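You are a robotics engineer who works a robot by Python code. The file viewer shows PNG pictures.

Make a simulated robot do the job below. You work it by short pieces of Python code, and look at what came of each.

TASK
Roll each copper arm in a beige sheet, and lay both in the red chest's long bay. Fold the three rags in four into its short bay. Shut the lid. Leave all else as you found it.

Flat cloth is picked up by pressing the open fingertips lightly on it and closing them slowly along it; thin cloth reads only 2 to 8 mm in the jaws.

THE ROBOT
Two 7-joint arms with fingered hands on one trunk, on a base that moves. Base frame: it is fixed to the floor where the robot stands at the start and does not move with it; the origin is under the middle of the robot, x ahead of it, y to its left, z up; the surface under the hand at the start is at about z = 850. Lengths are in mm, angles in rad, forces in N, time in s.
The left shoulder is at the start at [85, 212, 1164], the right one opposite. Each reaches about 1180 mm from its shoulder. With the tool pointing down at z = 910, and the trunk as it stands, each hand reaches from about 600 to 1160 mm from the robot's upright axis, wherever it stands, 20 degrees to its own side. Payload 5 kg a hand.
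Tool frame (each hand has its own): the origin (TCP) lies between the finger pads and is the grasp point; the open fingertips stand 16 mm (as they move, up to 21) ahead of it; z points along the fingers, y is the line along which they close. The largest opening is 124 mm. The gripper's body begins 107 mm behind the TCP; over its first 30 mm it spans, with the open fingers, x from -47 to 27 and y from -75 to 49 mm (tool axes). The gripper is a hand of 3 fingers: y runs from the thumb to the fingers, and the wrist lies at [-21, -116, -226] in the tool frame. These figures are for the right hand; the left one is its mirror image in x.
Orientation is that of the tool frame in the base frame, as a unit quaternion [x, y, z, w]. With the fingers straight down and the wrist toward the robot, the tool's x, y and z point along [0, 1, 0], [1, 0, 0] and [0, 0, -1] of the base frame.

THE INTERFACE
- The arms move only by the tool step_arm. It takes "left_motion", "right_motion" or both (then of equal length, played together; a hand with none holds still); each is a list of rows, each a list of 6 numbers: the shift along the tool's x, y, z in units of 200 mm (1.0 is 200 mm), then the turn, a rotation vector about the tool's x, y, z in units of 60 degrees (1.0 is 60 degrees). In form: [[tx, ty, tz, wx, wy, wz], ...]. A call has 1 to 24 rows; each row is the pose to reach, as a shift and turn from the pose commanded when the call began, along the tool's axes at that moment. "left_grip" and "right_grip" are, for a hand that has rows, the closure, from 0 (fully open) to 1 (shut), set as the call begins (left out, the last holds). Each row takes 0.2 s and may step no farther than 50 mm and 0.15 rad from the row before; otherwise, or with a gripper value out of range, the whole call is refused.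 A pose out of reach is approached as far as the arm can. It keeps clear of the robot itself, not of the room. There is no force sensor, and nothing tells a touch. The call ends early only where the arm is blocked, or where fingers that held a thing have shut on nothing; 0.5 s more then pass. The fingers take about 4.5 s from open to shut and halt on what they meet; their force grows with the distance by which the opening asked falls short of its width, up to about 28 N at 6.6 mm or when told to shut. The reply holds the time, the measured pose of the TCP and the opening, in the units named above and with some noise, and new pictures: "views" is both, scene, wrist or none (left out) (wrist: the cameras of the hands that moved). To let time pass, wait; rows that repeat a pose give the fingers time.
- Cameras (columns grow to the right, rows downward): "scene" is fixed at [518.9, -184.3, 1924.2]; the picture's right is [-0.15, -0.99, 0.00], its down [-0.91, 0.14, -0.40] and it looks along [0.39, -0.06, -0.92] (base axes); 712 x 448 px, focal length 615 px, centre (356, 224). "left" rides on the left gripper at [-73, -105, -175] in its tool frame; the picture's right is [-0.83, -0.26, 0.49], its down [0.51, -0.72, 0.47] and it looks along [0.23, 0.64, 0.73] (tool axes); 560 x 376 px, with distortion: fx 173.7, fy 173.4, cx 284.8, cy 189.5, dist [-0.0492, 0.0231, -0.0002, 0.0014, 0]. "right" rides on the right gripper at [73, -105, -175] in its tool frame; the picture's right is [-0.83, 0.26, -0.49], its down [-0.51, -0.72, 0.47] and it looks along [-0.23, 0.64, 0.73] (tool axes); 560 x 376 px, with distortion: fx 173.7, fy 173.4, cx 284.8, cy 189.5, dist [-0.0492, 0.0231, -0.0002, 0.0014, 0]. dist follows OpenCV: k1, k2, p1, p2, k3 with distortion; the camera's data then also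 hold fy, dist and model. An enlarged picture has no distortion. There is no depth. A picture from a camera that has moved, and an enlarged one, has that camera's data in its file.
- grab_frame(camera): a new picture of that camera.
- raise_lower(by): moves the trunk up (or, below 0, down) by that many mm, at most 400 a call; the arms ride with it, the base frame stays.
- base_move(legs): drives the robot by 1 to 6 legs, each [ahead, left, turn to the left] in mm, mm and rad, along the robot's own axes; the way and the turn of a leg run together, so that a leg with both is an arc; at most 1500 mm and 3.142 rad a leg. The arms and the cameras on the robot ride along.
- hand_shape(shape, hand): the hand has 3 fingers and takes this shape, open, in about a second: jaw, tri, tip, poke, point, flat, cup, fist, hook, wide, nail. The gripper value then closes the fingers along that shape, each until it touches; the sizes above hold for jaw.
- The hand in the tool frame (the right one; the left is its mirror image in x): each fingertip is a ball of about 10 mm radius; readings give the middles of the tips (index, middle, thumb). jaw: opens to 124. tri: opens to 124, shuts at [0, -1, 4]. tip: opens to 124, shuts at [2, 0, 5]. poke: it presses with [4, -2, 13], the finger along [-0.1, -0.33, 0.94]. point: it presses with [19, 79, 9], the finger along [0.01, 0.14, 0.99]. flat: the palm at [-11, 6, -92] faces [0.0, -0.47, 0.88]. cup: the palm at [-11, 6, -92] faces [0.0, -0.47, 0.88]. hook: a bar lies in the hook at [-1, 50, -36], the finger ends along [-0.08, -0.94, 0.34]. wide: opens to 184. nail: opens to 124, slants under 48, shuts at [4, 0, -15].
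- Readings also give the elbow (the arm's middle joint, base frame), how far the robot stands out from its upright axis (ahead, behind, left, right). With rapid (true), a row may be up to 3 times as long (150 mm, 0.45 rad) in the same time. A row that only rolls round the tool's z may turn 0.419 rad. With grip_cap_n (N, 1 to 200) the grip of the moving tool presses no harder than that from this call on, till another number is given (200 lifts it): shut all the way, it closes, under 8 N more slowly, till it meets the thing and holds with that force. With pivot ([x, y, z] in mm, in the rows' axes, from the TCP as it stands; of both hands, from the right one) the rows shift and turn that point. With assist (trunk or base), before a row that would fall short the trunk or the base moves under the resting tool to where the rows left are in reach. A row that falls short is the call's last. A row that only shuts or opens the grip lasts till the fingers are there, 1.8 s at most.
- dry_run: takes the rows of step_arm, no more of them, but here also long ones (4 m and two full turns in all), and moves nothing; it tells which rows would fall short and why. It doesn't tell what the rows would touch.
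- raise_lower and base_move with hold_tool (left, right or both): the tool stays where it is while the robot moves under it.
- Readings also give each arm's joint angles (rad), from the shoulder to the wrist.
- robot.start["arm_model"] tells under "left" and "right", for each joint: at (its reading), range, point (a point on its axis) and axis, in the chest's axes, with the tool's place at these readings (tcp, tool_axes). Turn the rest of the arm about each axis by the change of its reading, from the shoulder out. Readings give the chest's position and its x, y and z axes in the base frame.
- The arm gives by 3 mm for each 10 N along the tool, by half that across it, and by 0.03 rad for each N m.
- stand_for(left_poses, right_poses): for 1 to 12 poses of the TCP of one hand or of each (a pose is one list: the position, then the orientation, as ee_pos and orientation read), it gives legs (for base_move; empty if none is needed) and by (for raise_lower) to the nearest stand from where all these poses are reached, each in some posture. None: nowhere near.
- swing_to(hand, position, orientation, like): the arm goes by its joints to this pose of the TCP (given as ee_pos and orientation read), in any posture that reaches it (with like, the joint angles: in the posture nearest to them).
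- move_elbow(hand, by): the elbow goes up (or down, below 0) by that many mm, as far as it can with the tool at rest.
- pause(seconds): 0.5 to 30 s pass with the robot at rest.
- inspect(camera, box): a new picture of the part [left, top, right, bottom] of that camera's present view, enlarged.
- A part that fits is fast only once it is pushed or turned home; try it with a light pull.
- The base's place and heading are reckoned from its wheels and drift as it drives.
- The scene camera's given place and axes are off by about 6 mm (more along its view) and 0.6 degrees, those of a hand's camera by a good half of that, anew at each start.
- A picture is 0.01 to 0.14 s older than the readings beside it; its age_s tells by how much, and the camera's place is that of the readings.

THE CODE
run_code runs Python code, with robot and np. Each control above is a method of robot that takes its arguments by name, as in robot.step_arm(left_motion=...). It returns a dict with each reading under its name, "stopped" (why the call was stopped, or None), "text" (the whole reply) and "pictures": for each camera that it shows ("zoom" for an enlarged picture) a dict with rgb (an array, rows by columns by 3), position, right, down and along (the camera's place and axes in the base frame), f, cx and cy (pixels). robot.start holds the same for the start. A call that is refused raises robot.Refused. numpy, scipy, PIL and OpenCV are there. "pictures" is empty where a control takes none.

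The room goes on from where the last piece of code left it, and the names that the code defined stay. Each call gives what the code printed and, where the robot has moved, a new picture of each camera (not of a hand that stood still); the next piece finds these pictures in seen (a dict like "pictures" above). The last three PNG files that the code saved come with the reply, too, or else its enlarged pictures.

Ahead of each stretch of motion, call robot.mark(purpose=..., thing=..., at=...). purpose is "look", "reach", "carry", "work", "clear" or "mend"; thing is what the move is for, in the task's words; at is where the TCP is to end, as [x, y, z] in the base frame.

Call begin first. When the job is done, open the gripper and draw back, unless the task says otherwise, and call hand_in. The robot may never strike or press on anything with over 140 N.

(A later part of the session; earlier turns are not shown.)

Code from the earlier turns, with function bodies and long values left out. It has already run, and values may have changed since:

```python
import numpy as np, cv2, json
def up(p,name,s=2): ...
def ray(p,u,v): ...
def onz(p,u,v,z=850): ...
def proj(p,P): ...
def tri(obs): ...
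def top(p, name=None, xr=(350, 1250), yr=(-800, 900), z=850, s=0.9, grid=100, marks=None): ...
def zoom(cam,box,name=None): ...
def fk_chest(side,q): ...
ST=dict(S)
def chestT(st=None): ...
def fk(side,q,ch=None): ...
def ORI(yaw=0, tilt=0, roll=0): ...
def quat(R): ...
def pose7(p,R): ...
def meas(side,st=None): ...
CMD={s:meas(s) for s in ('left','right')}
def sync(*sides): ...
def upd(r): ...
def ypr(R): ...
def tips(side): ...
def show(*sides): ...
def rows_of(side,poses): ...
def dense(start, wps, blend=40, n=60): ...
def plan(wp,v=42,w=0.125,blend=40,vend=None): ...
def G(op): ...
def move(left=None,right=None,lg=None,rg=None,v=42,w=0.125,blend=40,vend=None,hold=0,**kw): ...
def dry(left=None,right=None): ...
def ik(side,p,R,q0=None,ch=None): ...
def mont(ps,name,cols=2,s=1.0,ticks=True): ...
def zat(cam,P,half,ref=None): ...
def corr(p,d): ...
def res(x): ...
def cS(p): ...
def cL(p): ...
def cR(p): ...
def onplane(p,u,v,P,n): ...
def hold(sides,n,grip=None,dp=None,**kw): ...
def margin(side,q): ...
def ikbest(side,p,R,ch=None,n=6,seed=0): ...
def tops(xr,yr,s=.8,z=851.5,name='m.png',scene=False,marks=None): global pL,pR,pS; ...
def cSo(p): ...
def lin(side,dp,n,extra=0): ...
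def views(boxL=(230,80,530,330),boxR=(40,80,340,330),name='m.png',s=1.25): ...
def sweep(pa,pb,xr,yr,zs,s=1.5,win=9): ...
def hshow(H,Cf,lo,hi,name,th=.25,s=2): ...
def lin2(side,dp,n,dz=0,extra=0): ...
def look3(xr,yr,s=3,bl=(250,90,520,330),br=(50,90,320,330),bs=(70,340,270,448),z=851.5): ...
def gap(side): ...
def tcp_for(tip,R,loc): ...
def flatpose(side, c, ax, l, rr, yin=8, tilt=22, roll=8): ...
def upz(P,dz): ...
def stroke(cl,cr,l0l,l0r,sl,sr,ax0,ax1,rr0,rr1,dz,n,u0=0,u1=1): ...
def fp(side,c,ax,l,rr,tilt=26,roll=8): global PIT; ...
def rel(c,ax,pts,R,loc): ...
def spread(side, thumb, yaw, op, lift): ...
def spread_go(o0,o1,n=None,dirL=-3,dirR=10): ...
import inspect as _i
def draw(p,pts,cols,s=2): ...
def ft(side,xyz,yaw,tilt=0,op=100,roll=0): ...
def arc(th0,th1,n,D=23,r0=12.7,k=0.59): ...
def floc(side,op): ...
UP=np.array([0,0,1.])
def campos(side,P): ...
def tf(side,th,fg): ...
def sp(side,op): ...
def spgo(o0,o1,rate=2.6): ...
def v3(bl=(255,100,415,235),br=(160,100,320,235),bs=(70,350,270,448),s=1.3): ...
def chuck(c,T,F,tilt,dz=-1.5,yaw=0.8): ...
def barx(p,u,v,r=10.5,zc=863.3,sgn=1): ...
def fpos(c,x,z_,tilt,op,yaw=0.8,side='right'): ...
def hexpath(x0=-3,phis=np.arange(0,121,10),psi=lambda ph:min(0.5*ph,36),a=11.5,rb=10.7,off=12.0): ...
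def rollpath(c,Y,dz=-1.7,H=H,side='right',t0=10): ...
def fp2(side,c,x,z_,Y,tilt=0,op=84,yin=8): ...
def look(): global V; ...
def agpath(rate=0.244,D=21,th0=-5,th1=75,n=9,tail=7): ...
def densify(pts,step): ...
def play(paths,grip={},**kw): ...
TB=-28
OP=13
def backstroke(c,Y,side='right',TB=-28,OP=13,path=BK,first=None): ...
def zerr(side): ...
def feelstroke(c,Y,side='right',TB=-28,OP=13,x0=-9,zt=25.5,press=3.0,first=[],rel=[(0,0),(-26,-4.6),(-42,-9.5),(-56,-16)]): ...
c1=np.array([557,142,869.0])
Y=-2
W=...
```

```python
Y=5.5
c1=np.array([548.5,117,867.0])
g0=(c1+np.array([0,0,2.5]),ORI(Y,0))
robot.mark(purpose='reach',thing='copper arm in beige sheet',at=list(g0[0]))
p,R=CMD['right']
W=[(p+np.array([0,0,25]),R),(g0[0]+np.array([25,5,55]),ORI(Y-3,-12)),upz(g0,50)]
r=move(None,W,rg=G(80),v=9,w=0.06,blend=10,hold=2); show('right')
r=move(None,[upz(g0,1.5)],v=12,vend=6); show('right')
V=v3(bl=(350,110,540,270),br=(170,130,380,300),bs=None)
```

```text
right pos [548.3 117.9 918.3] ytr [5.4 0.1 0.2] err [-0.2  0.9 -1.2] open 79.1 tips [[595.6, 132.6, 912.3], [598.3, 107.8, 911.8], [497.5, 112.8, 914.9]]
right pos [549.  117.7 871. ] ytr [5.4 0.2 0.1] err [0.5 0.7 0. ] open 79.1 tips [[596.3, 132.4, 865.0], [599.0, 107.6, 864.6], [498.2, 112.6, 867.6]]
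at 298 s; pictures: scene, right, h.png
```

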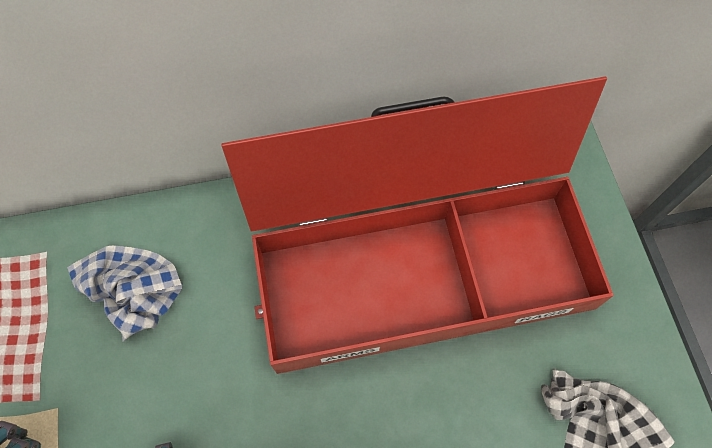

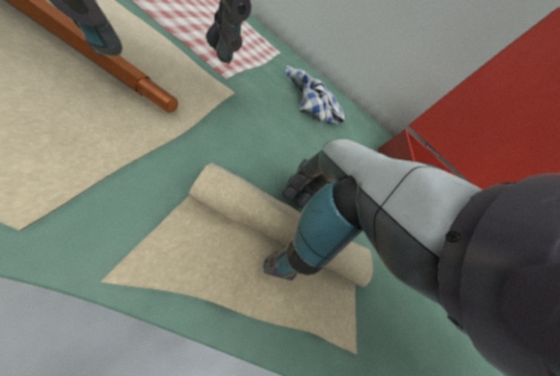

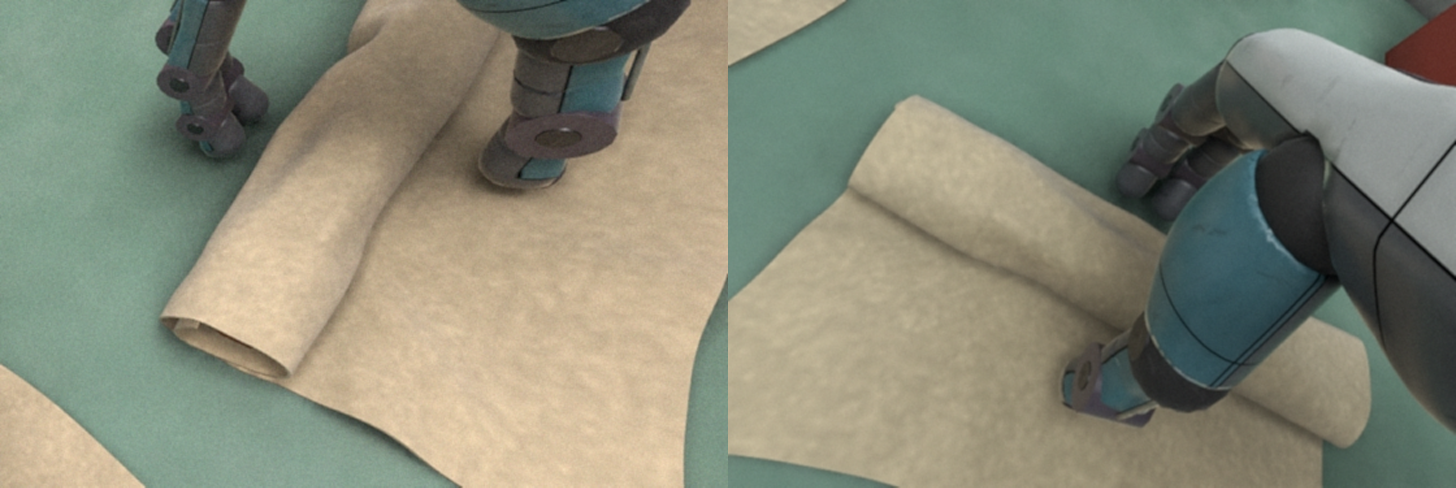

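```python
g1=(np.array([548.5,117,868.3]),ORI(Y,1.0))
robot.mark(purpose='carry',thing='copper arm in beige sheet',at=[690,120,870])
r=play({'right':[g1]*13},{'right':G(18)}); show('right')
r=play({'right':[upz(g1,d_) for d_ in (3,7,12,16)]},{}); show('right')
V=v3(bl=(350,110,540,270),br=(170,130,380,300),bs=None)
```

```text
right pos [549.1 118.2 869.6] ytr [5.4 1.5 0.2] err [0.6 1.2 1.3] open 20.0 tips [[566.1, 128.4, 864.6], [568.5, 105.1, 865.3], [528.7, 115.9, 866.3]]
right pos [548.9 117.1 884.1] ytr [ 5.4  1.  -0.1] err [ 0.4  0.1 -0.2] open 17.6 tips [[567.4, 127.0, 877.6], [568.6, 102.6, 877.8], [522.1, 114.6, 880.2]]
at 303 s; pictures: scene, right, h.png
```

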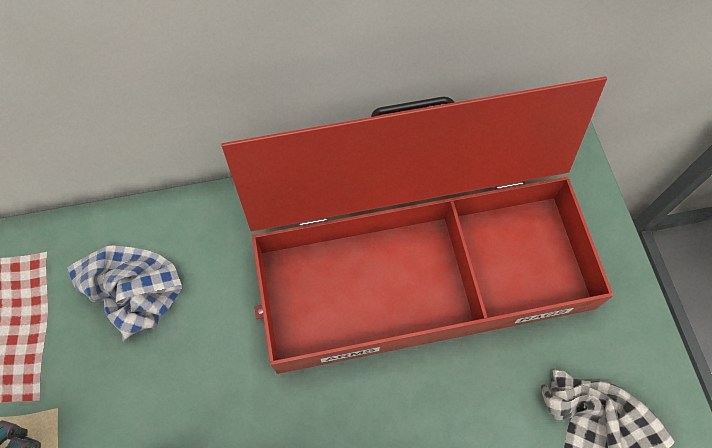

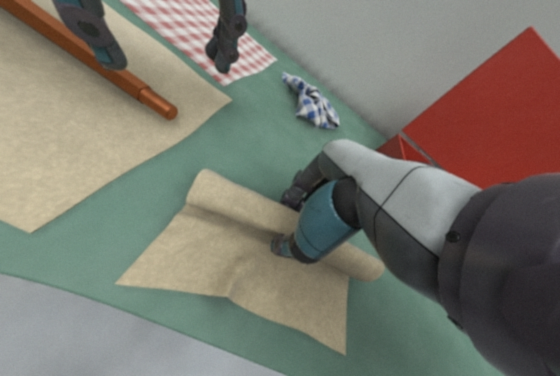

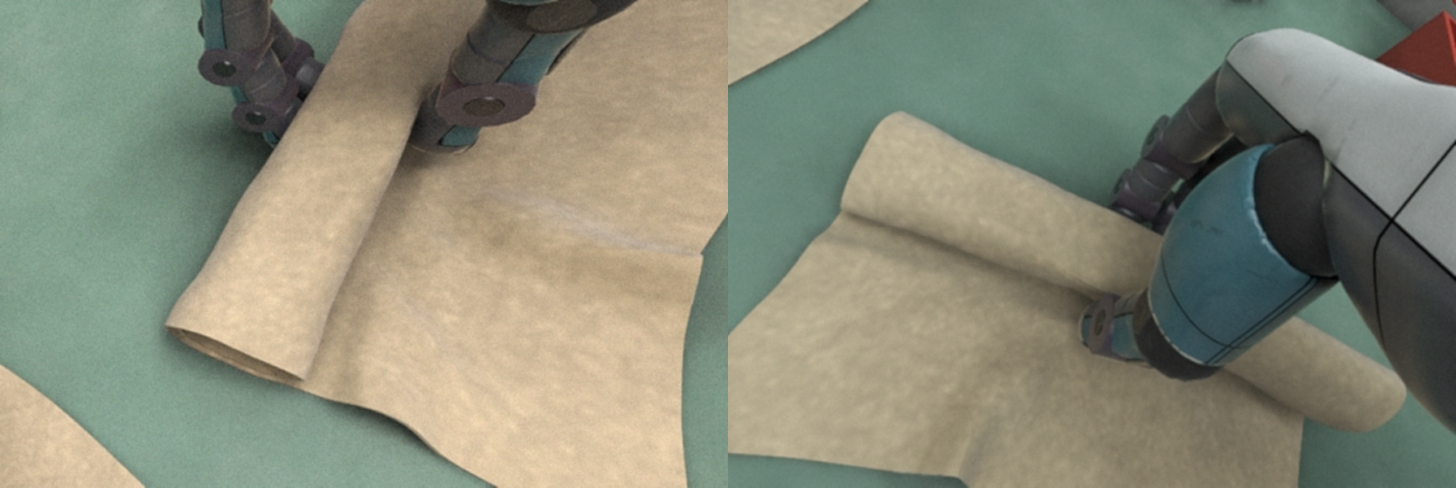

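```python
Y=4
W=[(np.array([600,117,884.]),ORI(5,3)),(np.array([680,117,882.]),ORI(Y,8)),(np.array([690,117,871.5]),ORI(Y,8))]
r=move(None,W,v=22,blend=8,vend=6); show('right')
V=v3(bl=(290,70,480,240),br=(170,130,380,300),bs=(70,360,270,448))
tops((540,780),(-60,280),s=2.1,z=853,name='m1.png')
```

```text
right pos [688.8 118.7 879.1] ytr [4.2 7.8 0.2] err [-1.2  1.7  7.6] open 15.9 tips [[705.0, 128.6, 875.9], [707.2, 103.7, 876.1], [662.6, 114.1, 871.4]]
at 306 s; pictures: scene, right, h.png, s.png, m1.png
```

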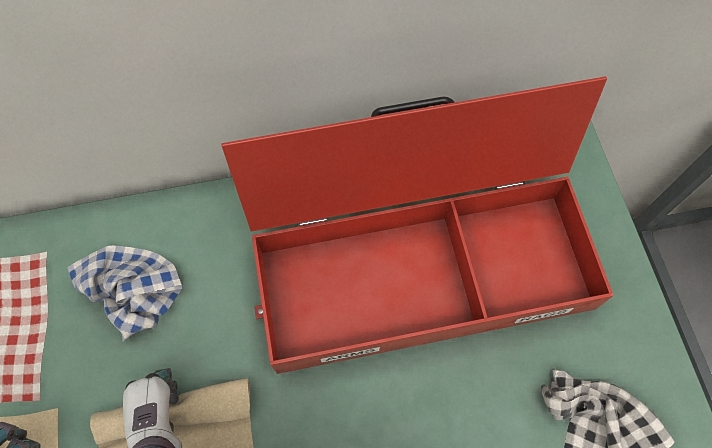

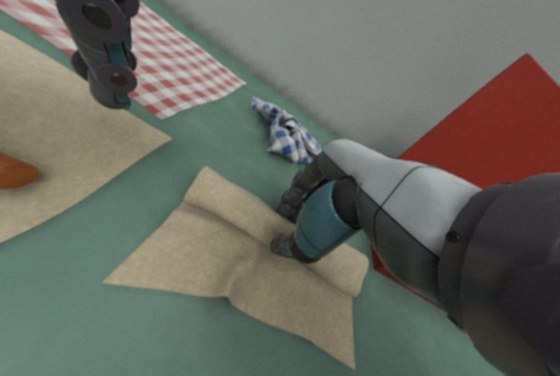

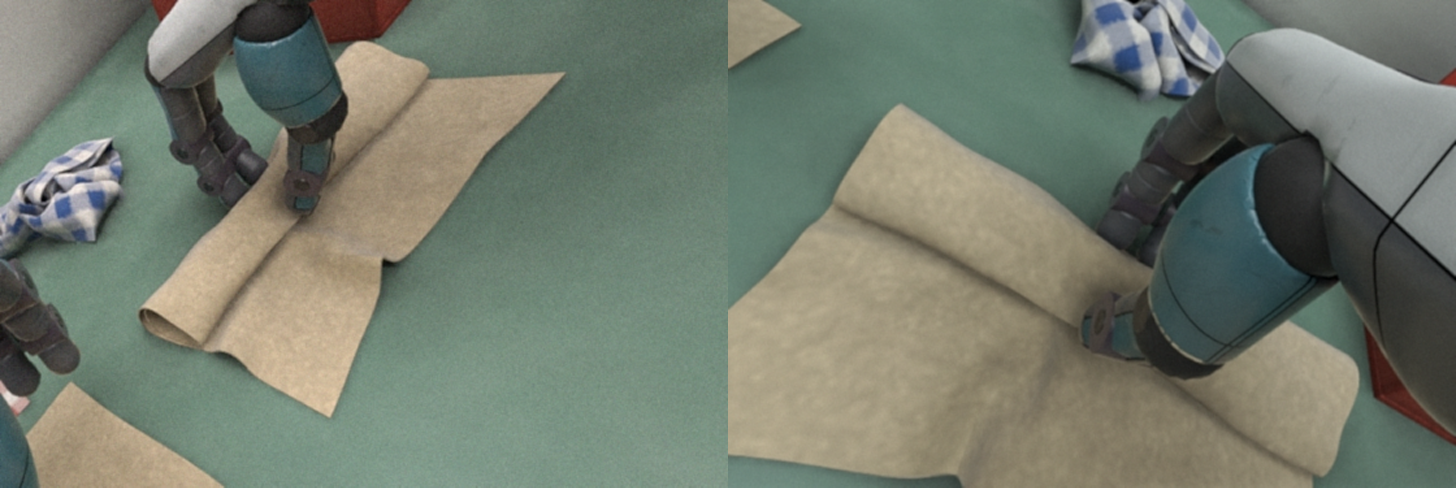

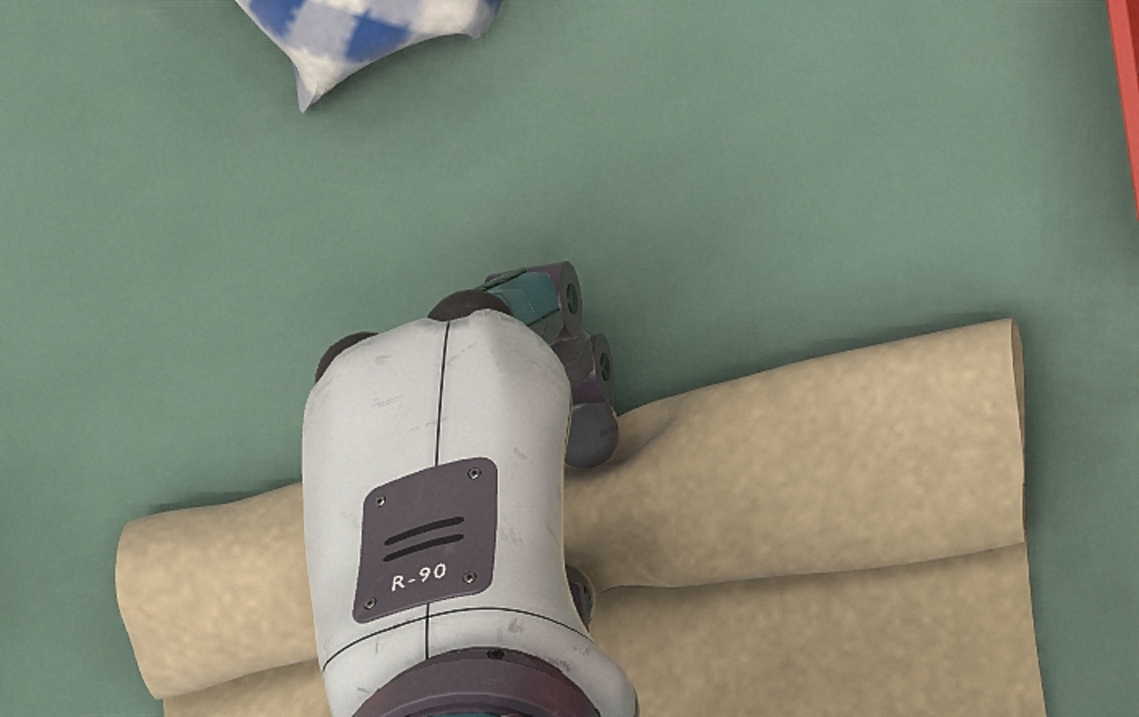

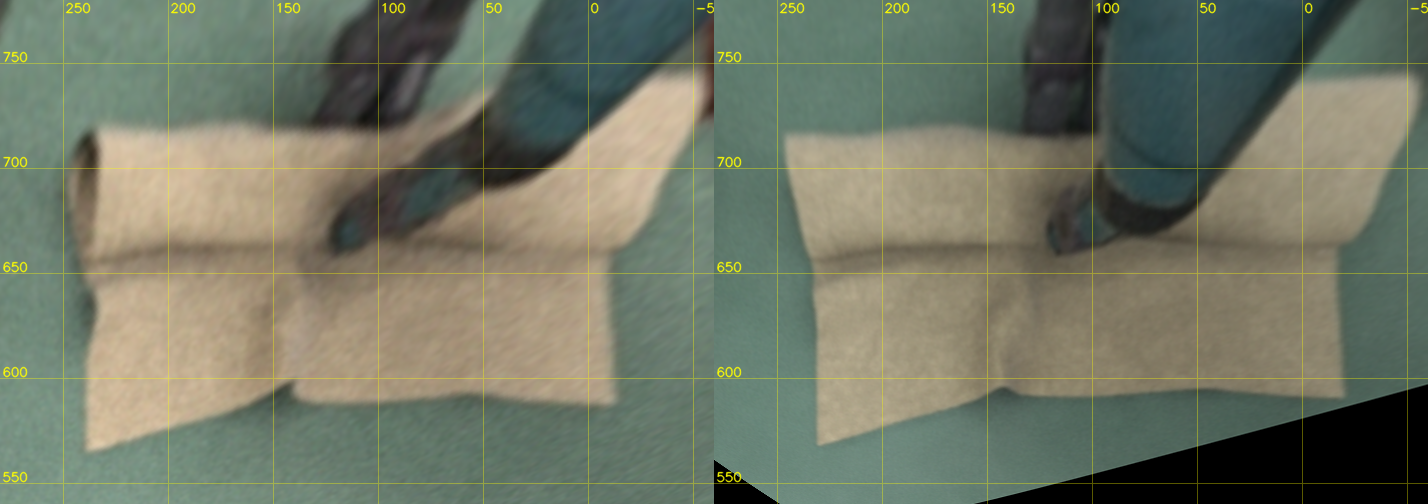

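```python
c1=np.array([684.5,119,867.0]); Y=4
robot.mark(purpose='work',thing='roll copper arm in beige sheet',at=list(fpos(c1,-48,5,0,70,Y)[0]))
p,R=CMD['right']
P=[(p+np.array([-1,0,6]),R),(p+np.array([-1,0,7]),R),(p+np.array([-1,0,8]),R),(p+np.array([-2,0,14]),R)]
for i,op in enumerate(np.linspace(42,70,6)):
    u=(i+1)/6; P.append(fpos(c1,28-21*u,np.interp(u,[0,.4,1],[20,36,33]),8*(1-u),op,Y))
r=play({'right':P},{'right':G(70)}); show('right')
SP=[(7,18.3),(-20,17.8),(-36,13.5),(-47,5)]
def ballstroke(c,Y,side='right',op=70,path=SP,first=None):
    if first is not None:
        W=first+[fpos(c,-20,36,0,op,Y,side),fpos(c,path[0][0],36,0,op,Y,side),fpos(c,path[0][0],30,0,op,Y,side)]
        kw={side:W}; move(kw.get('left'),kw.get('right'),v=15,blend=7)
    P=[fpos(c,path[0][0],path[0][1]+6,0,op,Y,side),fpos(c,*path[0],0,op,Y,side)]
    Q=[fpos(c,x,z_,0,op,Y,side) for x,z_ in densify(path,7.5)]
    play({side:P+Q[:4]}); show(side)
    e=zerr(side); dz=np.clip(e-7,0,6)
    play({side:[upz(q,dz) for q in Q[4:]]}); show(side)
ballstroke(c1,Y)
def look2(xr=(520,760)):
    global V
    V=v3(bl=(290,70,480,240),br=(170,130,380,300),bs=None)
    tops(xr,(-60,280),s=2.1,z=853,name='m1.png')
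look2()
```

```text
right pos [646.9 119.9 905.2] ytr [ 4.1 -0.  -0. ] err [ 0.4  0.7 -0.5] open 70.2 tips [[691.0, 131.9, 899.0], [693.6, 108.3, 898.7], [601.3, 115.5, 902.3]]
right pos [617.6 117.2 889.1] ytr [ 4.1 -0.  -0. ] err [-0.3 -0.  -0.9] open 70.5 tips [[660.5, 129.1, 882.8], [663.5, 106.0, 882.5], [572.0, 112.8, 886.2]]
right pos [592.1 115.4 876.8] ytr [ 4.1 -0.  -0. ] err [-0.5 -0.1 -0.9] open 70.5 tips [[635.0, 127.3, 870.5], [638.0, 104.2, 870.2], [546.5, 111.0, 873.9]]
at 313 s; pictures: scene, right, h.png, m1.png
```

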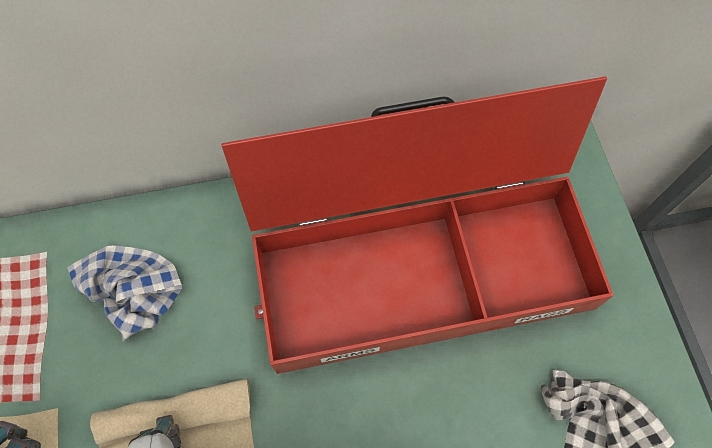

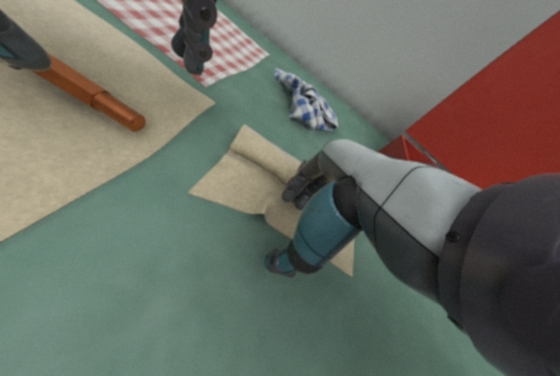

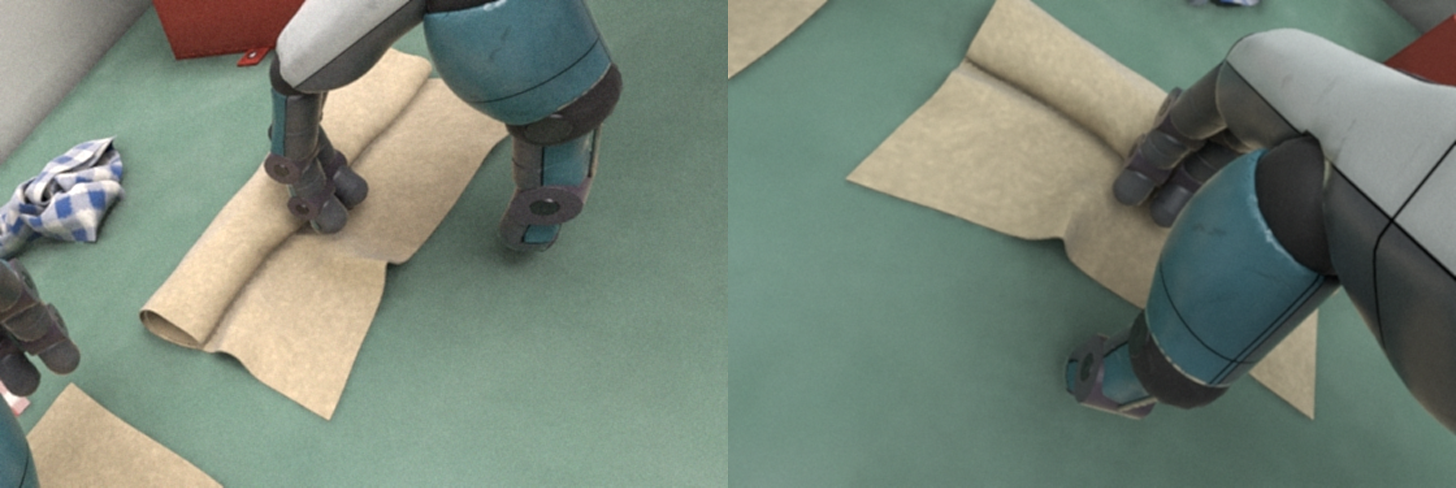

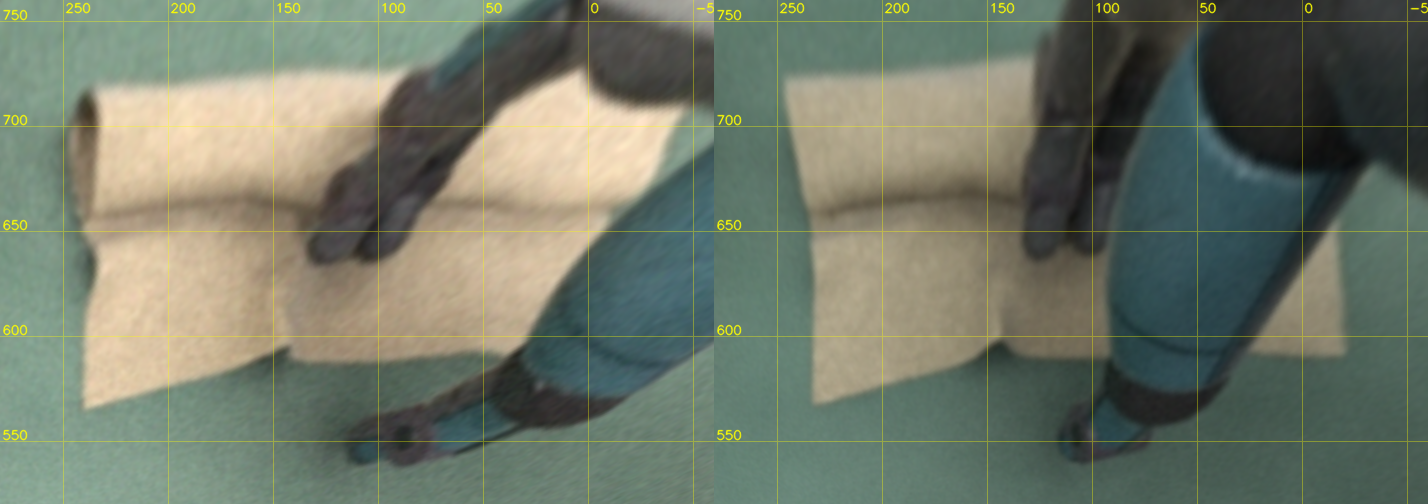

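```python
def Mx(R): return R.as_matrix() if hasattr(R,'as_matrix') else R
c0=np.array([600.,100,866])
for l,rr in [(0,0),(50,0),(0,20)]:
    p,R=flatpose('right',c0,0,l,rr,yin=0,tilt=22,roll=8)
    print(l,rr,np.round(Mx(R).T@(c0-p),1),np.round(p,1))
print(np.round(Mx(R),3))
p,R=fp('right',c0,0,0,0); print(np.round(Mx(R).T@(c0-p),1),np.round(Mx(R),3))
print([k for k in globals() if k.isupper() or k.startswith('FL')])
```

```text
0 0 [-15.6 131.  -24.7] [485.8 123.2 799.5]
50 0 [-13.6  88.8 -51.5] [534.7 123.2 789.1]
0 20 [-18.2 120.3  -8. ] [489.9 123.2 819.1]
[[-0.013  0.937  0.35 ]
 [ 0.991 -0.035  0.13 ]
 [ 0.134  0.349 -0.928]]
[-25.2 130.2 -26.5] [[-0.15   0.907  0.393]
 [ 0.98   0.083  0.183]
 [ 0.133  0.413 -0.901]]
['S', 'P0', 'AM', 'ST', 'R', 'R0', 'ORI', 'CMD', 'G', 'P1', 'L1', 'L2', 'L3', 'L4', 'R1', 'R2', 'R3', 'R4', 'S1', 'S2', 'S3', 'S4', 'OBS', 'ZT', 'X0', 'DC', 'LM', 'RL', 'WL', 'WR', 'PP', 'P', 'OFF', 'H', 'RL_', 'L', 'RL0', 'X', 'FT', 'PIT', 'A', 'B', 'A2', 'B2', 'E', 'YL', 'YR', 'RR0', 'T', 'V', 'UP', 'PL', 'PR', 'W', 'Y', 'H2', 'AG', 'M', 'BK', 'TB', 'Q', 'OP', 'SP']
at 313 s; pictures: none, as the robot has not moved
```

```python
def flatp(side,c,Y,l,rr,a=0,tilt=22,roll=8):
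    f=np.array([np.cos(np.radians(Y)),np.sin(np.radians(Y)),0])
    p,R=flatpose(side,np.array([0,0,0.]),0,l,rr,yin=0,tilt=tilt,roll=roll)
    Rz=ORI(Y,0,0); Z=np.array([[f[0],-f[1],0],[f[1],f[0],0],[0,0,1]])
    M=Z@Mx(R)
    from scipy.spatial.transform import Rotation as Ro
    return (c+f*a+Z@p, Ro.from_matrix(M) if hasattr(R,'as_matrix') else M)
c1=np.array([684.5,120,867.5]); Y=3
S0=flatp('right',c1,Y,52,20)
def flatpull(c,Y,rr=20,side='right'):
    Q=[flatp(side,c,Y,52*(1-u),rr,a=-30*u) for u in np.linspace(0,1,9)[1:]]
    p,R=Q[-1]; f=np.array([np.cos(np.radians(Y)),np.sin(np.radians(Y)),0])
    for th in (3,18,33,48,60):
        dx=-(rr+1)*(np.sin(np.radians(th))+np.sin(np.radians(12)))-0.26*(th+12); dz=(rr+1)*(np.cos(np.radians(th))-np.cos(np.radians(12)))
        Q.append((p+f*dx+UP*dz,R))
    return Q
Q=flatpull(c1,Y)
print(np.round(S0[0]),np.round(Q[7][0]),np.round(Q[-1][0]))
d=dry(None,[upz(S0,45),S0,Q[7],Q[-1]])
```

```text
[624. 140. 810.] [543. 136. 821.] [502. 134. 811.]
every row is in reach
right fingertips at the last pose, as now bent (base frame): [[545.0, 144.0, 822.0], [547.0, 121.0, 819.0], [461.0, 134.0, 790.0]]
at 313 s; pictures: scene
```

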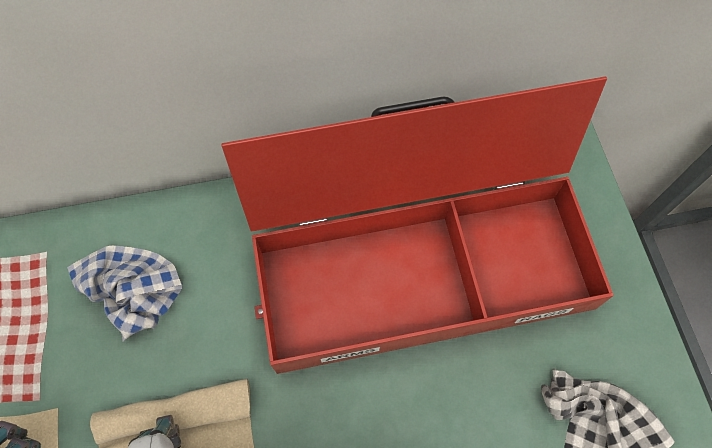

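```python
robot.mark(purpose='reach',thing='copper arm in beige sheet',at=list(S0[0]))
p,R=CMD['right']
r=move(None,[(p+np.array([-3,0,20]),R),(np.array([600,130,912.]),ORI(3,10,3))],v=20,blend=8)
r=robot.hand_shape(shape='flat',hand='right'); upd(r); print(r['stopped'], r['right_fingertips'])
r=move(None,[upz(S0,45),upz(S0,8)],v=22,blend=10,vend=8); show('right')
V=v3(bl=(290,60,500,250),br=(120,100,380,300),bs=None)
```

```text
None [[16.0, 115.6, -26.7], [-14.3, 124.6, -16.2], [58.0, 66.2, -57.5]]
right pos [624.  141.6 816.6] ytr [ 3.2 21.9  8.2] err [-0.1  1.5 -1.1] open 0.0 tips [[723.0, 155.1, 887.7], [740.3, 125.4, 882.9], [665.9, 185.9, 901.6]]
at 317 s; pictures: scene, right, h.png
```

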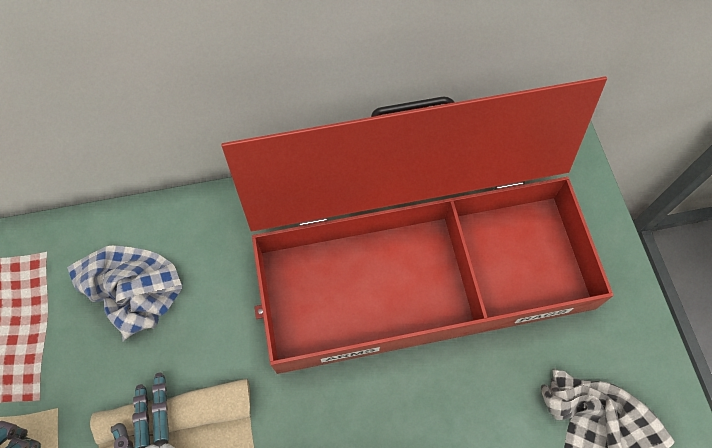

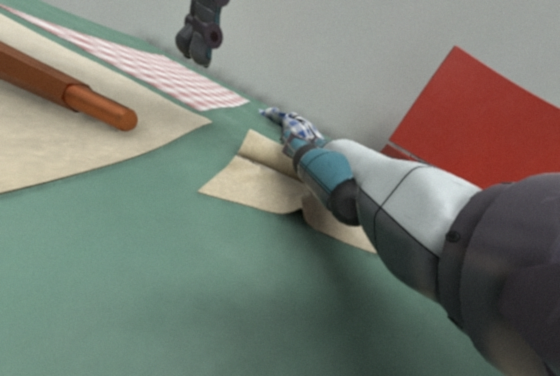

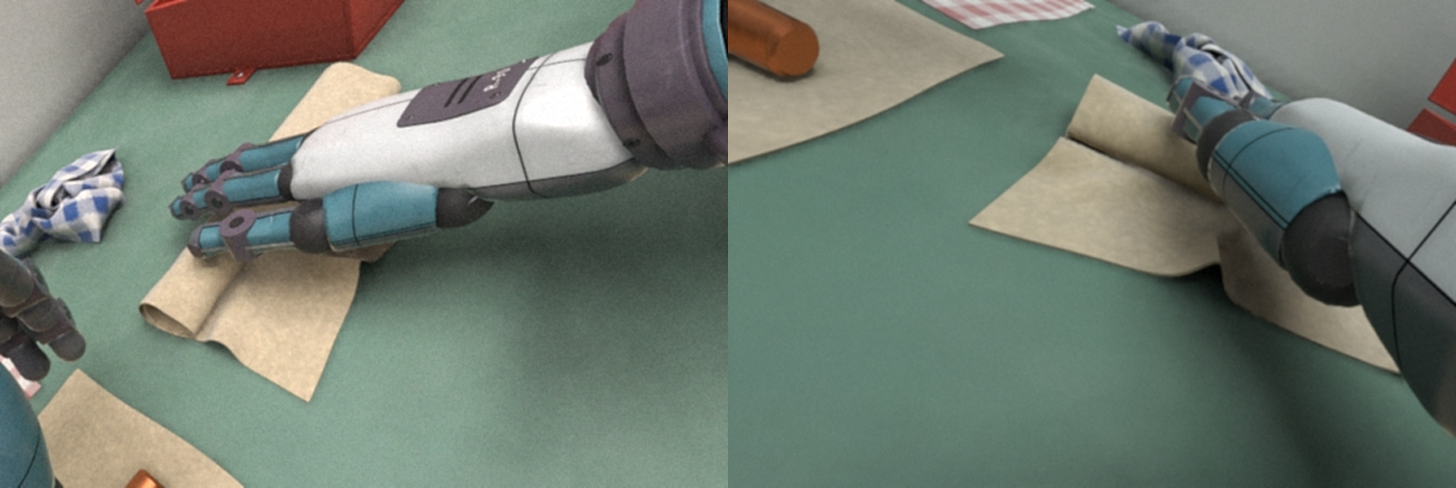

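```python
robot.mark(purpose='work',thing='roll copper arm in beige sheet',at=list(Q[-1][0]))
r=play({'right':[upz(S0,4),upz(S0,0.5)]}); show('right')
e=zerr('right'); dz=np.clip(e-2.0,-3,3)+0.5; print('dz',dz)
r=play({'right':[upz(q,dz) for q in Q[:4]]}); show('right')
r=play({'right':[upz(q,dz) for q in Q[4:8]]}); show('right')
V=v3(bl=(290,60,500,250),br=(120,100,380,300),bs=None)
tops((480,740),(-60,280),s=2.1,z=853,name='m1.png')
```

```text
right pos [624.9 141.5 809.5] ytr [ 3.2 21.8  8.3] err [ 0.8  1.4 -0.7] open 0.0 tips [[724.0, 154.9, 880.4], [741.3, 125.2, 875.6], [666.2, 183.8, 894.1]]
dz -2.2493288651248804
right pos [585.2 139.7 813.2] ytr [ 3.5 22.3  8.3] err [1.4 1.7 0.3] open 119.1 tips [[683.5, 153.5, 885.8], [701.8, 123.2, 881.4], [625.7, 182.1, 898.2]]
right pos [544.4 137.1 818.9] ytr [ 3.3 22.4  8.1] err [1.  1.2 0.6] open 119.1 tips [[642.9, 150.4, 890.6], [659.6, 120.3, 886.7], [584.8, 179.5, 903.9]]
at 321 s; pictures: scene, right, h.png, m1.png
```

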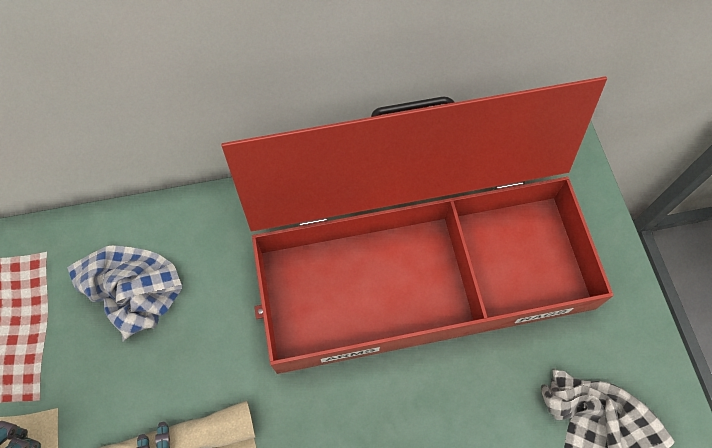

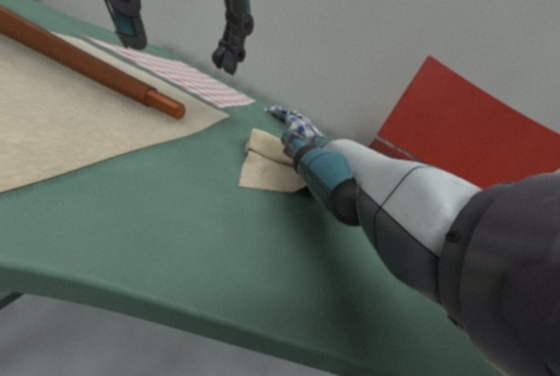

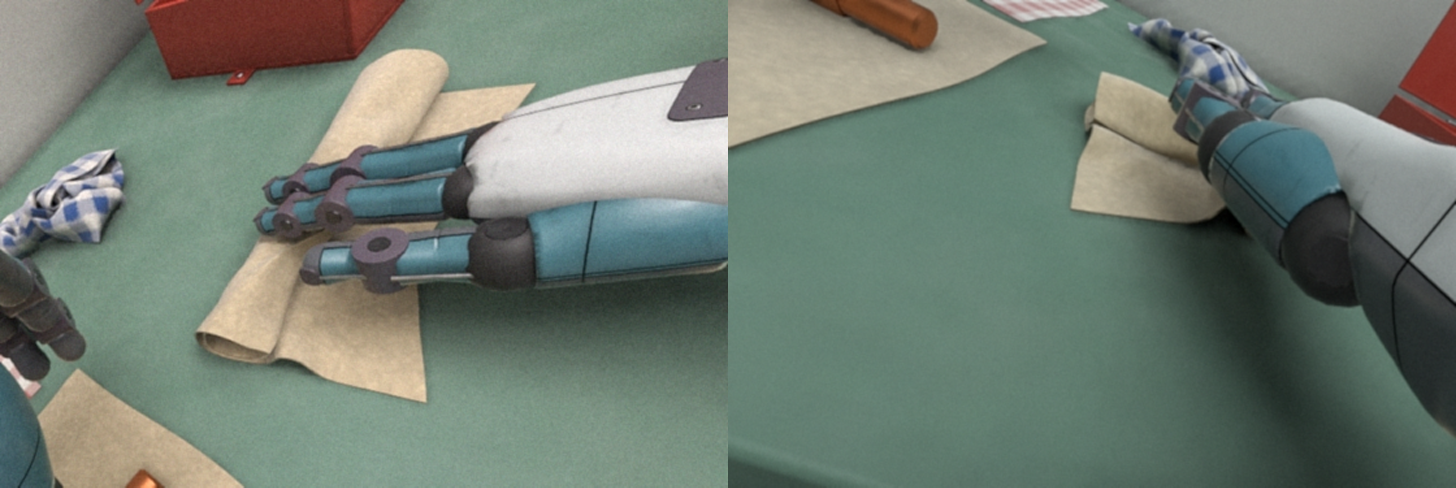

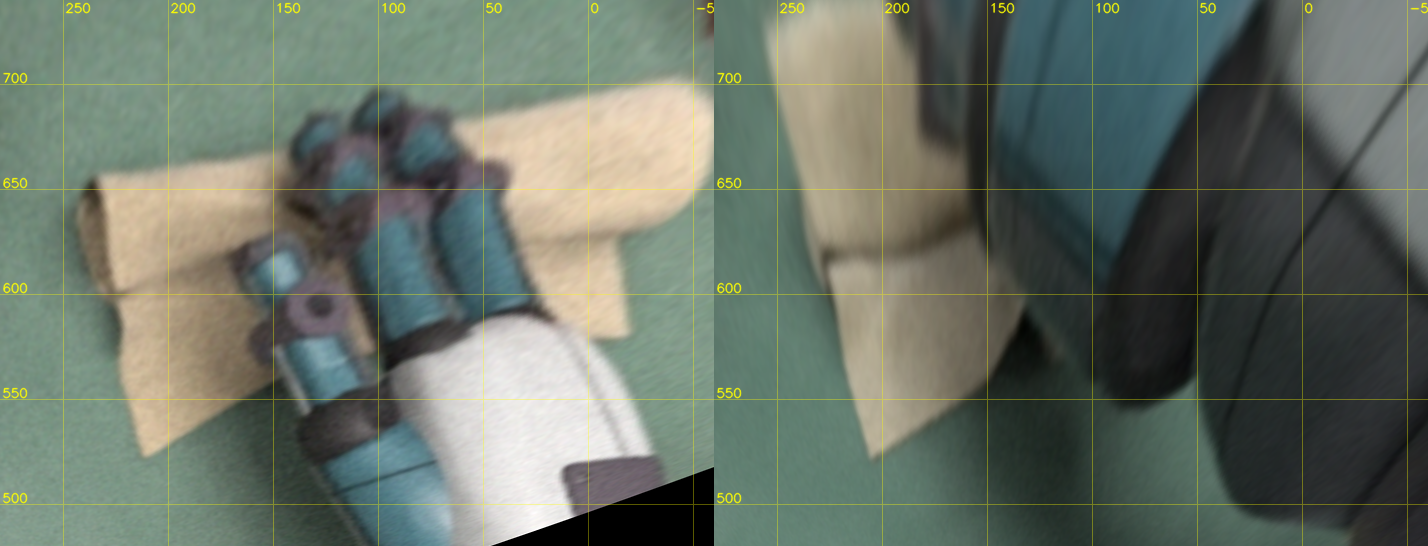

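```python
p,R=CMD['right']; f=np.array([np.cos(np.radians(5)),np.sin(np.radians(5)),0])
Q2=[(p+f*dx+UP*dz_,R) for dx,dz_ in [(-9,1),(-18,1.5),(-27,1.5),(-36,0.5),(-44,-1.5),(-52,-4.5),(-59,-8)]]
r=play({'right':Q2[:4]}); show('right')
r=play({'right':Q2[4:]}); show('right')
V=v3(bl=(290,60,500,250),br=(120,100,380,300),bs=None)
tops((460,720),(-60,280),s=2.1,z=853,name='m1.png')
```

```text
right pos [507.8 134.6 818.8] ytr [ 3.4 22.2  8.2] err [ 0.3  1.9 -0. ] open 119.1 tips [[606.1, 148.5, 892.0], [622.9, 118.7, 885.8], [548.4, 177.1, 903.6]]
right pos [486.3 132.6 813.8] ytr [ 3.5 23.2  8.2] err [1.7 1.9 3.5] open 0.0 tips [[585.2, 145.3, 890.3], [602.3, 116.5, 886.5], [525.5, 175.0, 899.4]]
at 324 s; pictures: scene, right, h.png, m1.png
```

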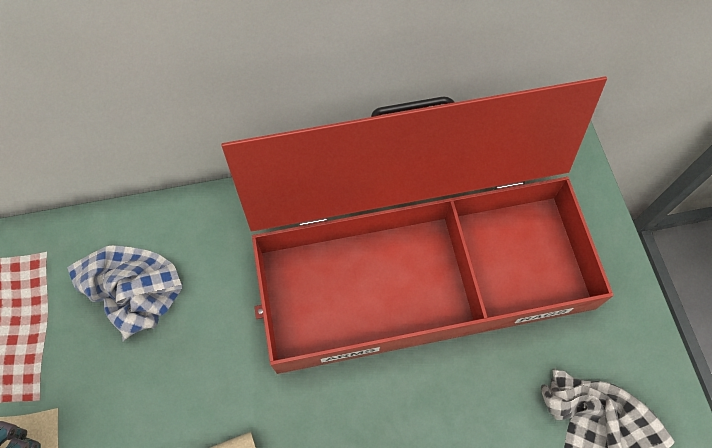

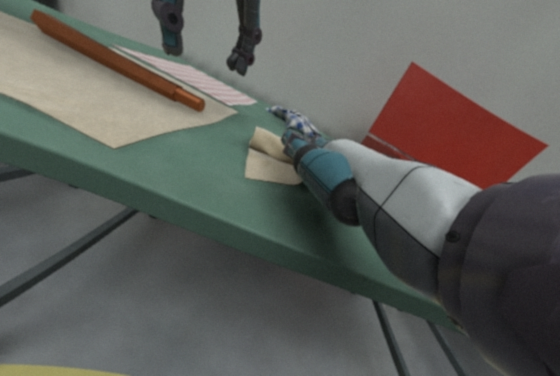

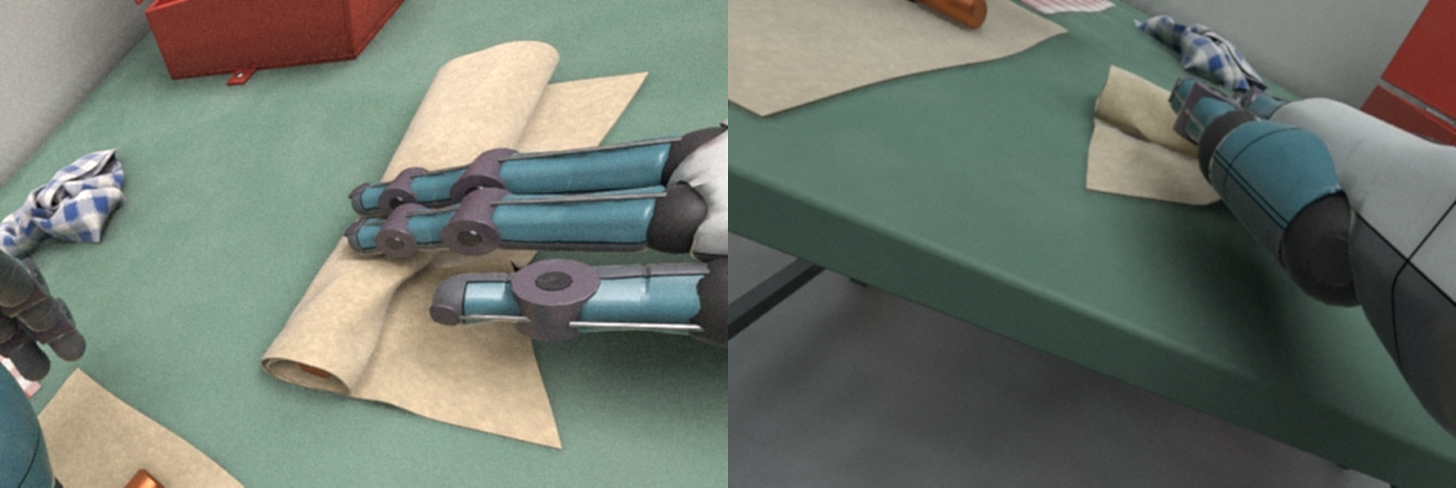

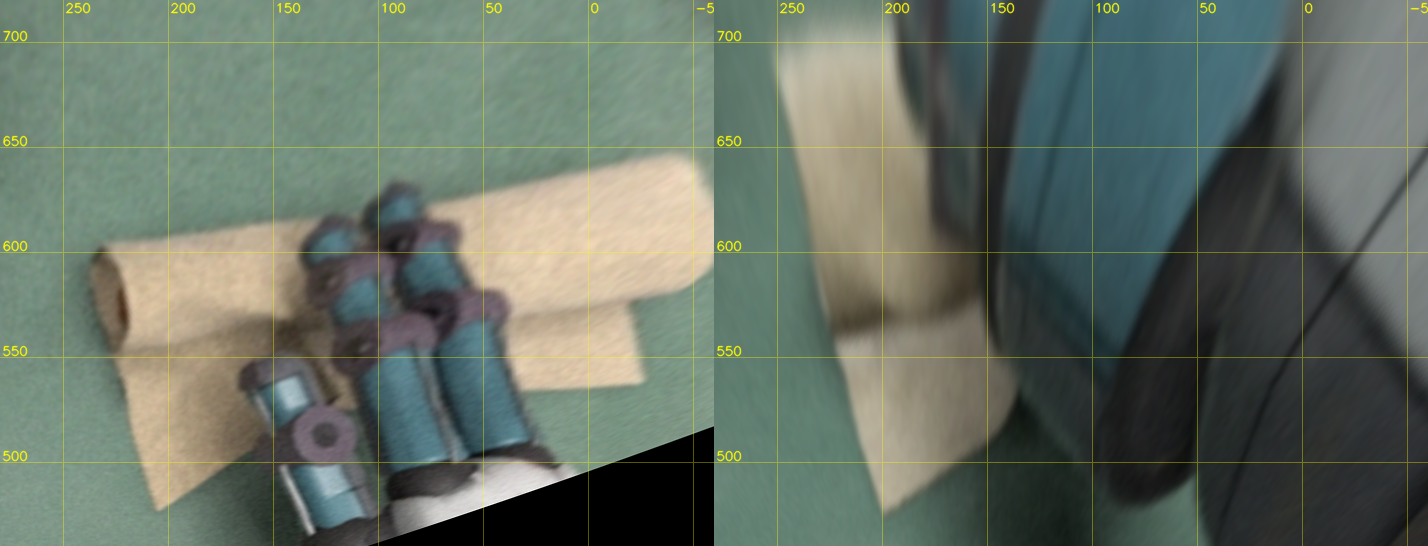

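```python
c1=np.array([590,120,867.5]); Y=9
def flatpull2(c,Y,rr=18,tilt=35,l0=56,adv=45,side='right',n=12):
    return [flatp(side,c,Y,l0*(1-u),rr,a=-adv*u,tilt=tilt) for u in np.linspace(0,1,n+1)]
Q=flatpull2(c1,Y)
for q in (Q[0],Q[-1]):
    p,R=q; M=Mx(R)
    for nm,v_ in [('tip',(-15.6,131,-24.7)),('thumb',(58,66,-57)),('base',(0,-65,-140)),('cam',(73,-105,-175)),('wrist',(-21,-116,-226))]:
        print(nm,np.round(p+M@np.array(v_)),end='; ')
    print()
d=dry(None,[upz(CMD['right'],25),upz(Q[0],25),Q[0],Q[-1]])
```

```text
tip [648. 129. 873.]; thumb [564. 190. 874.]; base [421. 108. 863.]; cam [357. 169. 880.]; wrist [337.  67. 904.]; 
tip [549. 114. 885.]; thumb [466. 175. 886.]; base [323.  92. 875.]; cam [259. 154. 891.]; wrist [238.  51. 915.]; 
right hand would fall short: row 3, 4 (row 3: joint 1, 2 at its end (1 is at the shoulder); short by 14.0 mm and 0.0 rad; another posture of the arm reaches the last pose; with assist the robot looks for a place from which the rows are in reach)
right fingertips at the last pose, as now bent (base frame): [[531.0, 143.0, 887.0], [550.0, 115.0, 884.0], [469.0, 168.0, 887.0]]
at 328 s; pictures: scene, right
```

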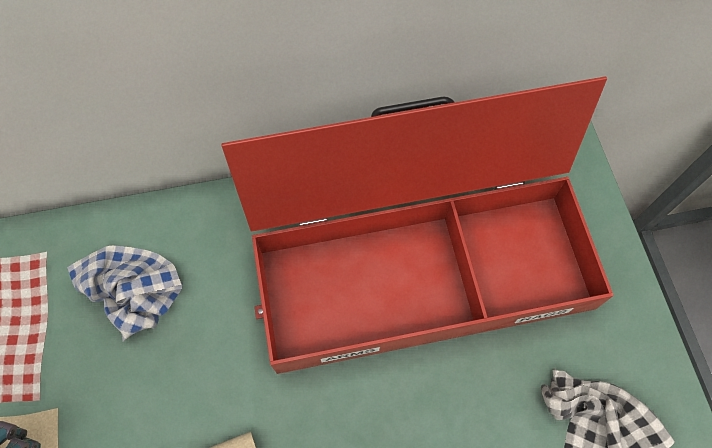

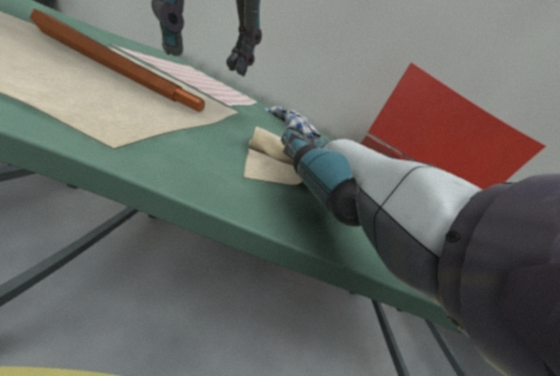

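```python
from scipy.spatial.transform import Rotation as Ro
def flatp(side,c,Y,l,rr,a=0,tilt=22,roll=8):
    sg=1 if side=='right' else -1
    R=ORI(Y,tilt,roll*sg); M=Mx(R)
    tip=np.array([-15.0*sg,125.0,-17.5]); u=np.array([0,np.cos(np.radians(38)),np.sin(np.radians(38))])
    uw=M@u; f=np.array([np.cos(np.radians(Y)),np.sin(np.radians(Y)),0]); pit=np.arcsin(-uw[2])
    n=f*np.sin(pit)+UP*np.cos(pit)
    return (c+f*a+n*rr-M@(tip-u*l),R)
print(ST['right_fingertips'], ST['right_joint angles'], ST['left_joint angles'])
print(np.round(robot.start['arm_model']['right']['range'],2))
Q=flatpull2(c1,Y,rr=20,tilt=38)
for q in (Q[0],Q[-1]):
    p,R=q; M=Mx(R)
    for nm,v_ in [('tip',(-15,125,-17.5)),('thumb',(58,66,-57)),('base',(0,-65,-140)),('cam',(73,-105,-175)),('wrist',(-21,-116,-226))]:
        print(nm,np.round(p+M@np.array(v_)),end='; ')
    print()
s=robot.stand_for(right_poses=[pose7(*Q[0]),pose7(*Q[-1])]); print(s['text'])
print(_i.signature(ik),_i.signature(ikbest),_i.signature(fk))
```

```text
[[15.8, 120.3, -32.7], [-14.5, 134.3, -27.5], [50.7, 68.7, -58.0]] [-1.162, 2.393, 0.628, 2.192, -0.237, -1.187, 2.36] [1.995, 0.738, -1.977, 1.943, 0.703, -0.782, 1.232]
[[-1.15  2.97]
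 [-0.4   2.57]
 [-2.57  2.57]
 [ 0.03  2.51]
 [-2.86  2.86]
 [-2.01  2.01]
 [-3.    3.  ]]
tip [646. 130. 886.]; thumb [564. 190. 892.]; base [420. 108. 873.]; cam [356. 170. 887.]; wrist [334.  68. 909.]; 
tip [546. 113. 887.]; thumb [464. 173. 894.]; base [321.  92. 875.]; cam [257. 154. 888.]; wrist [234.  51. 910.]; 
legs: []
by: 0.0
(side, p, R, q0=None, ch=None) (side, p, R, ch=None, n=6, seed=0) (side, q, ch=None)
at 330 s; pictures: scene
```

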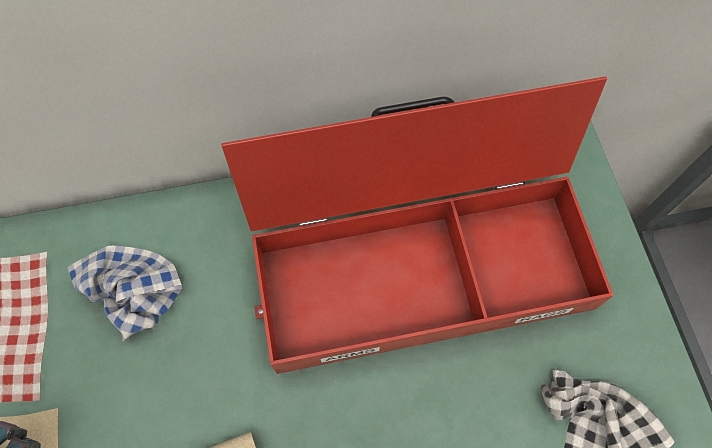

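```python
def flatp(side,c,Y,l,rr,a=0,tilt=22,roll=8):
    sg=1 if side=='right' else -1
    R=ORI(Y,tilt,roll*sg); M=Mx(R)
    tip=np.array([-15.6*sg,131.0,-24.7]); u=np.array([0,np.cos(np.radians(38)),np.sin(np.radians(38))])
    uw=M@u; f=np.array([np.cos(np.radians(Y)),np.sin(np.radians(Y)),0]); pit=np.arcsin(-uw[2])
    n=f*np.sin(pit)+UP*np.cos(pit)
    return (c+f*a+n*rr-M@(tip-u*l),R)
Q=flatpull2(c1,Y,rr=20,tilt=38)
for sh in (0,150):
    for q in (Q[0],Q[-1]):
        o=ikbest('right',q[0]+np.array([sh,0,0]),q[1])
        print(sh,'best',[np.round(x,2) for x in o] if isinstance(o,tuple) else o)
        o=ik('right',q[0]+np.array([sh,0,0]),q[1],np.array(ST['right_joint angles']))
        print(sh,'near',[np.round(x,2) for x in o] if isinstance(o,tuple) else o)
print(ST['right_elbow'],ST['left_elbow'])
```

```text
0 best [array([ 0.37,  0.57, -0.5 ,  1.99, -0.33, -0.57,  1.01]), np.float64(0.0)]
0 near [array([-1.13,  2.55,  0.46,  2.02, -0.49, -1.25,  2.63]), np.float64(23.38)]
0 best [array([ 0.12,  0.62, -0.41,  2.16, -0.45, -0.55,  1.06]), np.float64(0.01)]
0 near [array([-1.13,  2.55,  0.33,  2.19, -0.56, -1.46,  2.64]), np.float64(24.29)]
150 best [array([ 0.7 ,  0.53, -0.64,  1.65, -0.21, -0.5 ,  1.02]), np.float64(0.0)]
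150 near [array([-1.13,  2.55,  0.6 ,  1.73, -0.45, -0.92,  2.64]), np.float64(42.98)]
150 best [array([ 0.47,  0.58, -0.51,  1.89, -0.25, -0.53,  0.97]), np.float64(0.0)]
150 near [array([-1.13,  2.55,  0.49,  1.91, -0.49, -1.16,  2.66]), np.float64(17.03)]
[303.0, -243.9, 1283.1] [315.1, 787.0, 1303.9]
at 330 s; pictures: none, as the robot has not moved
```

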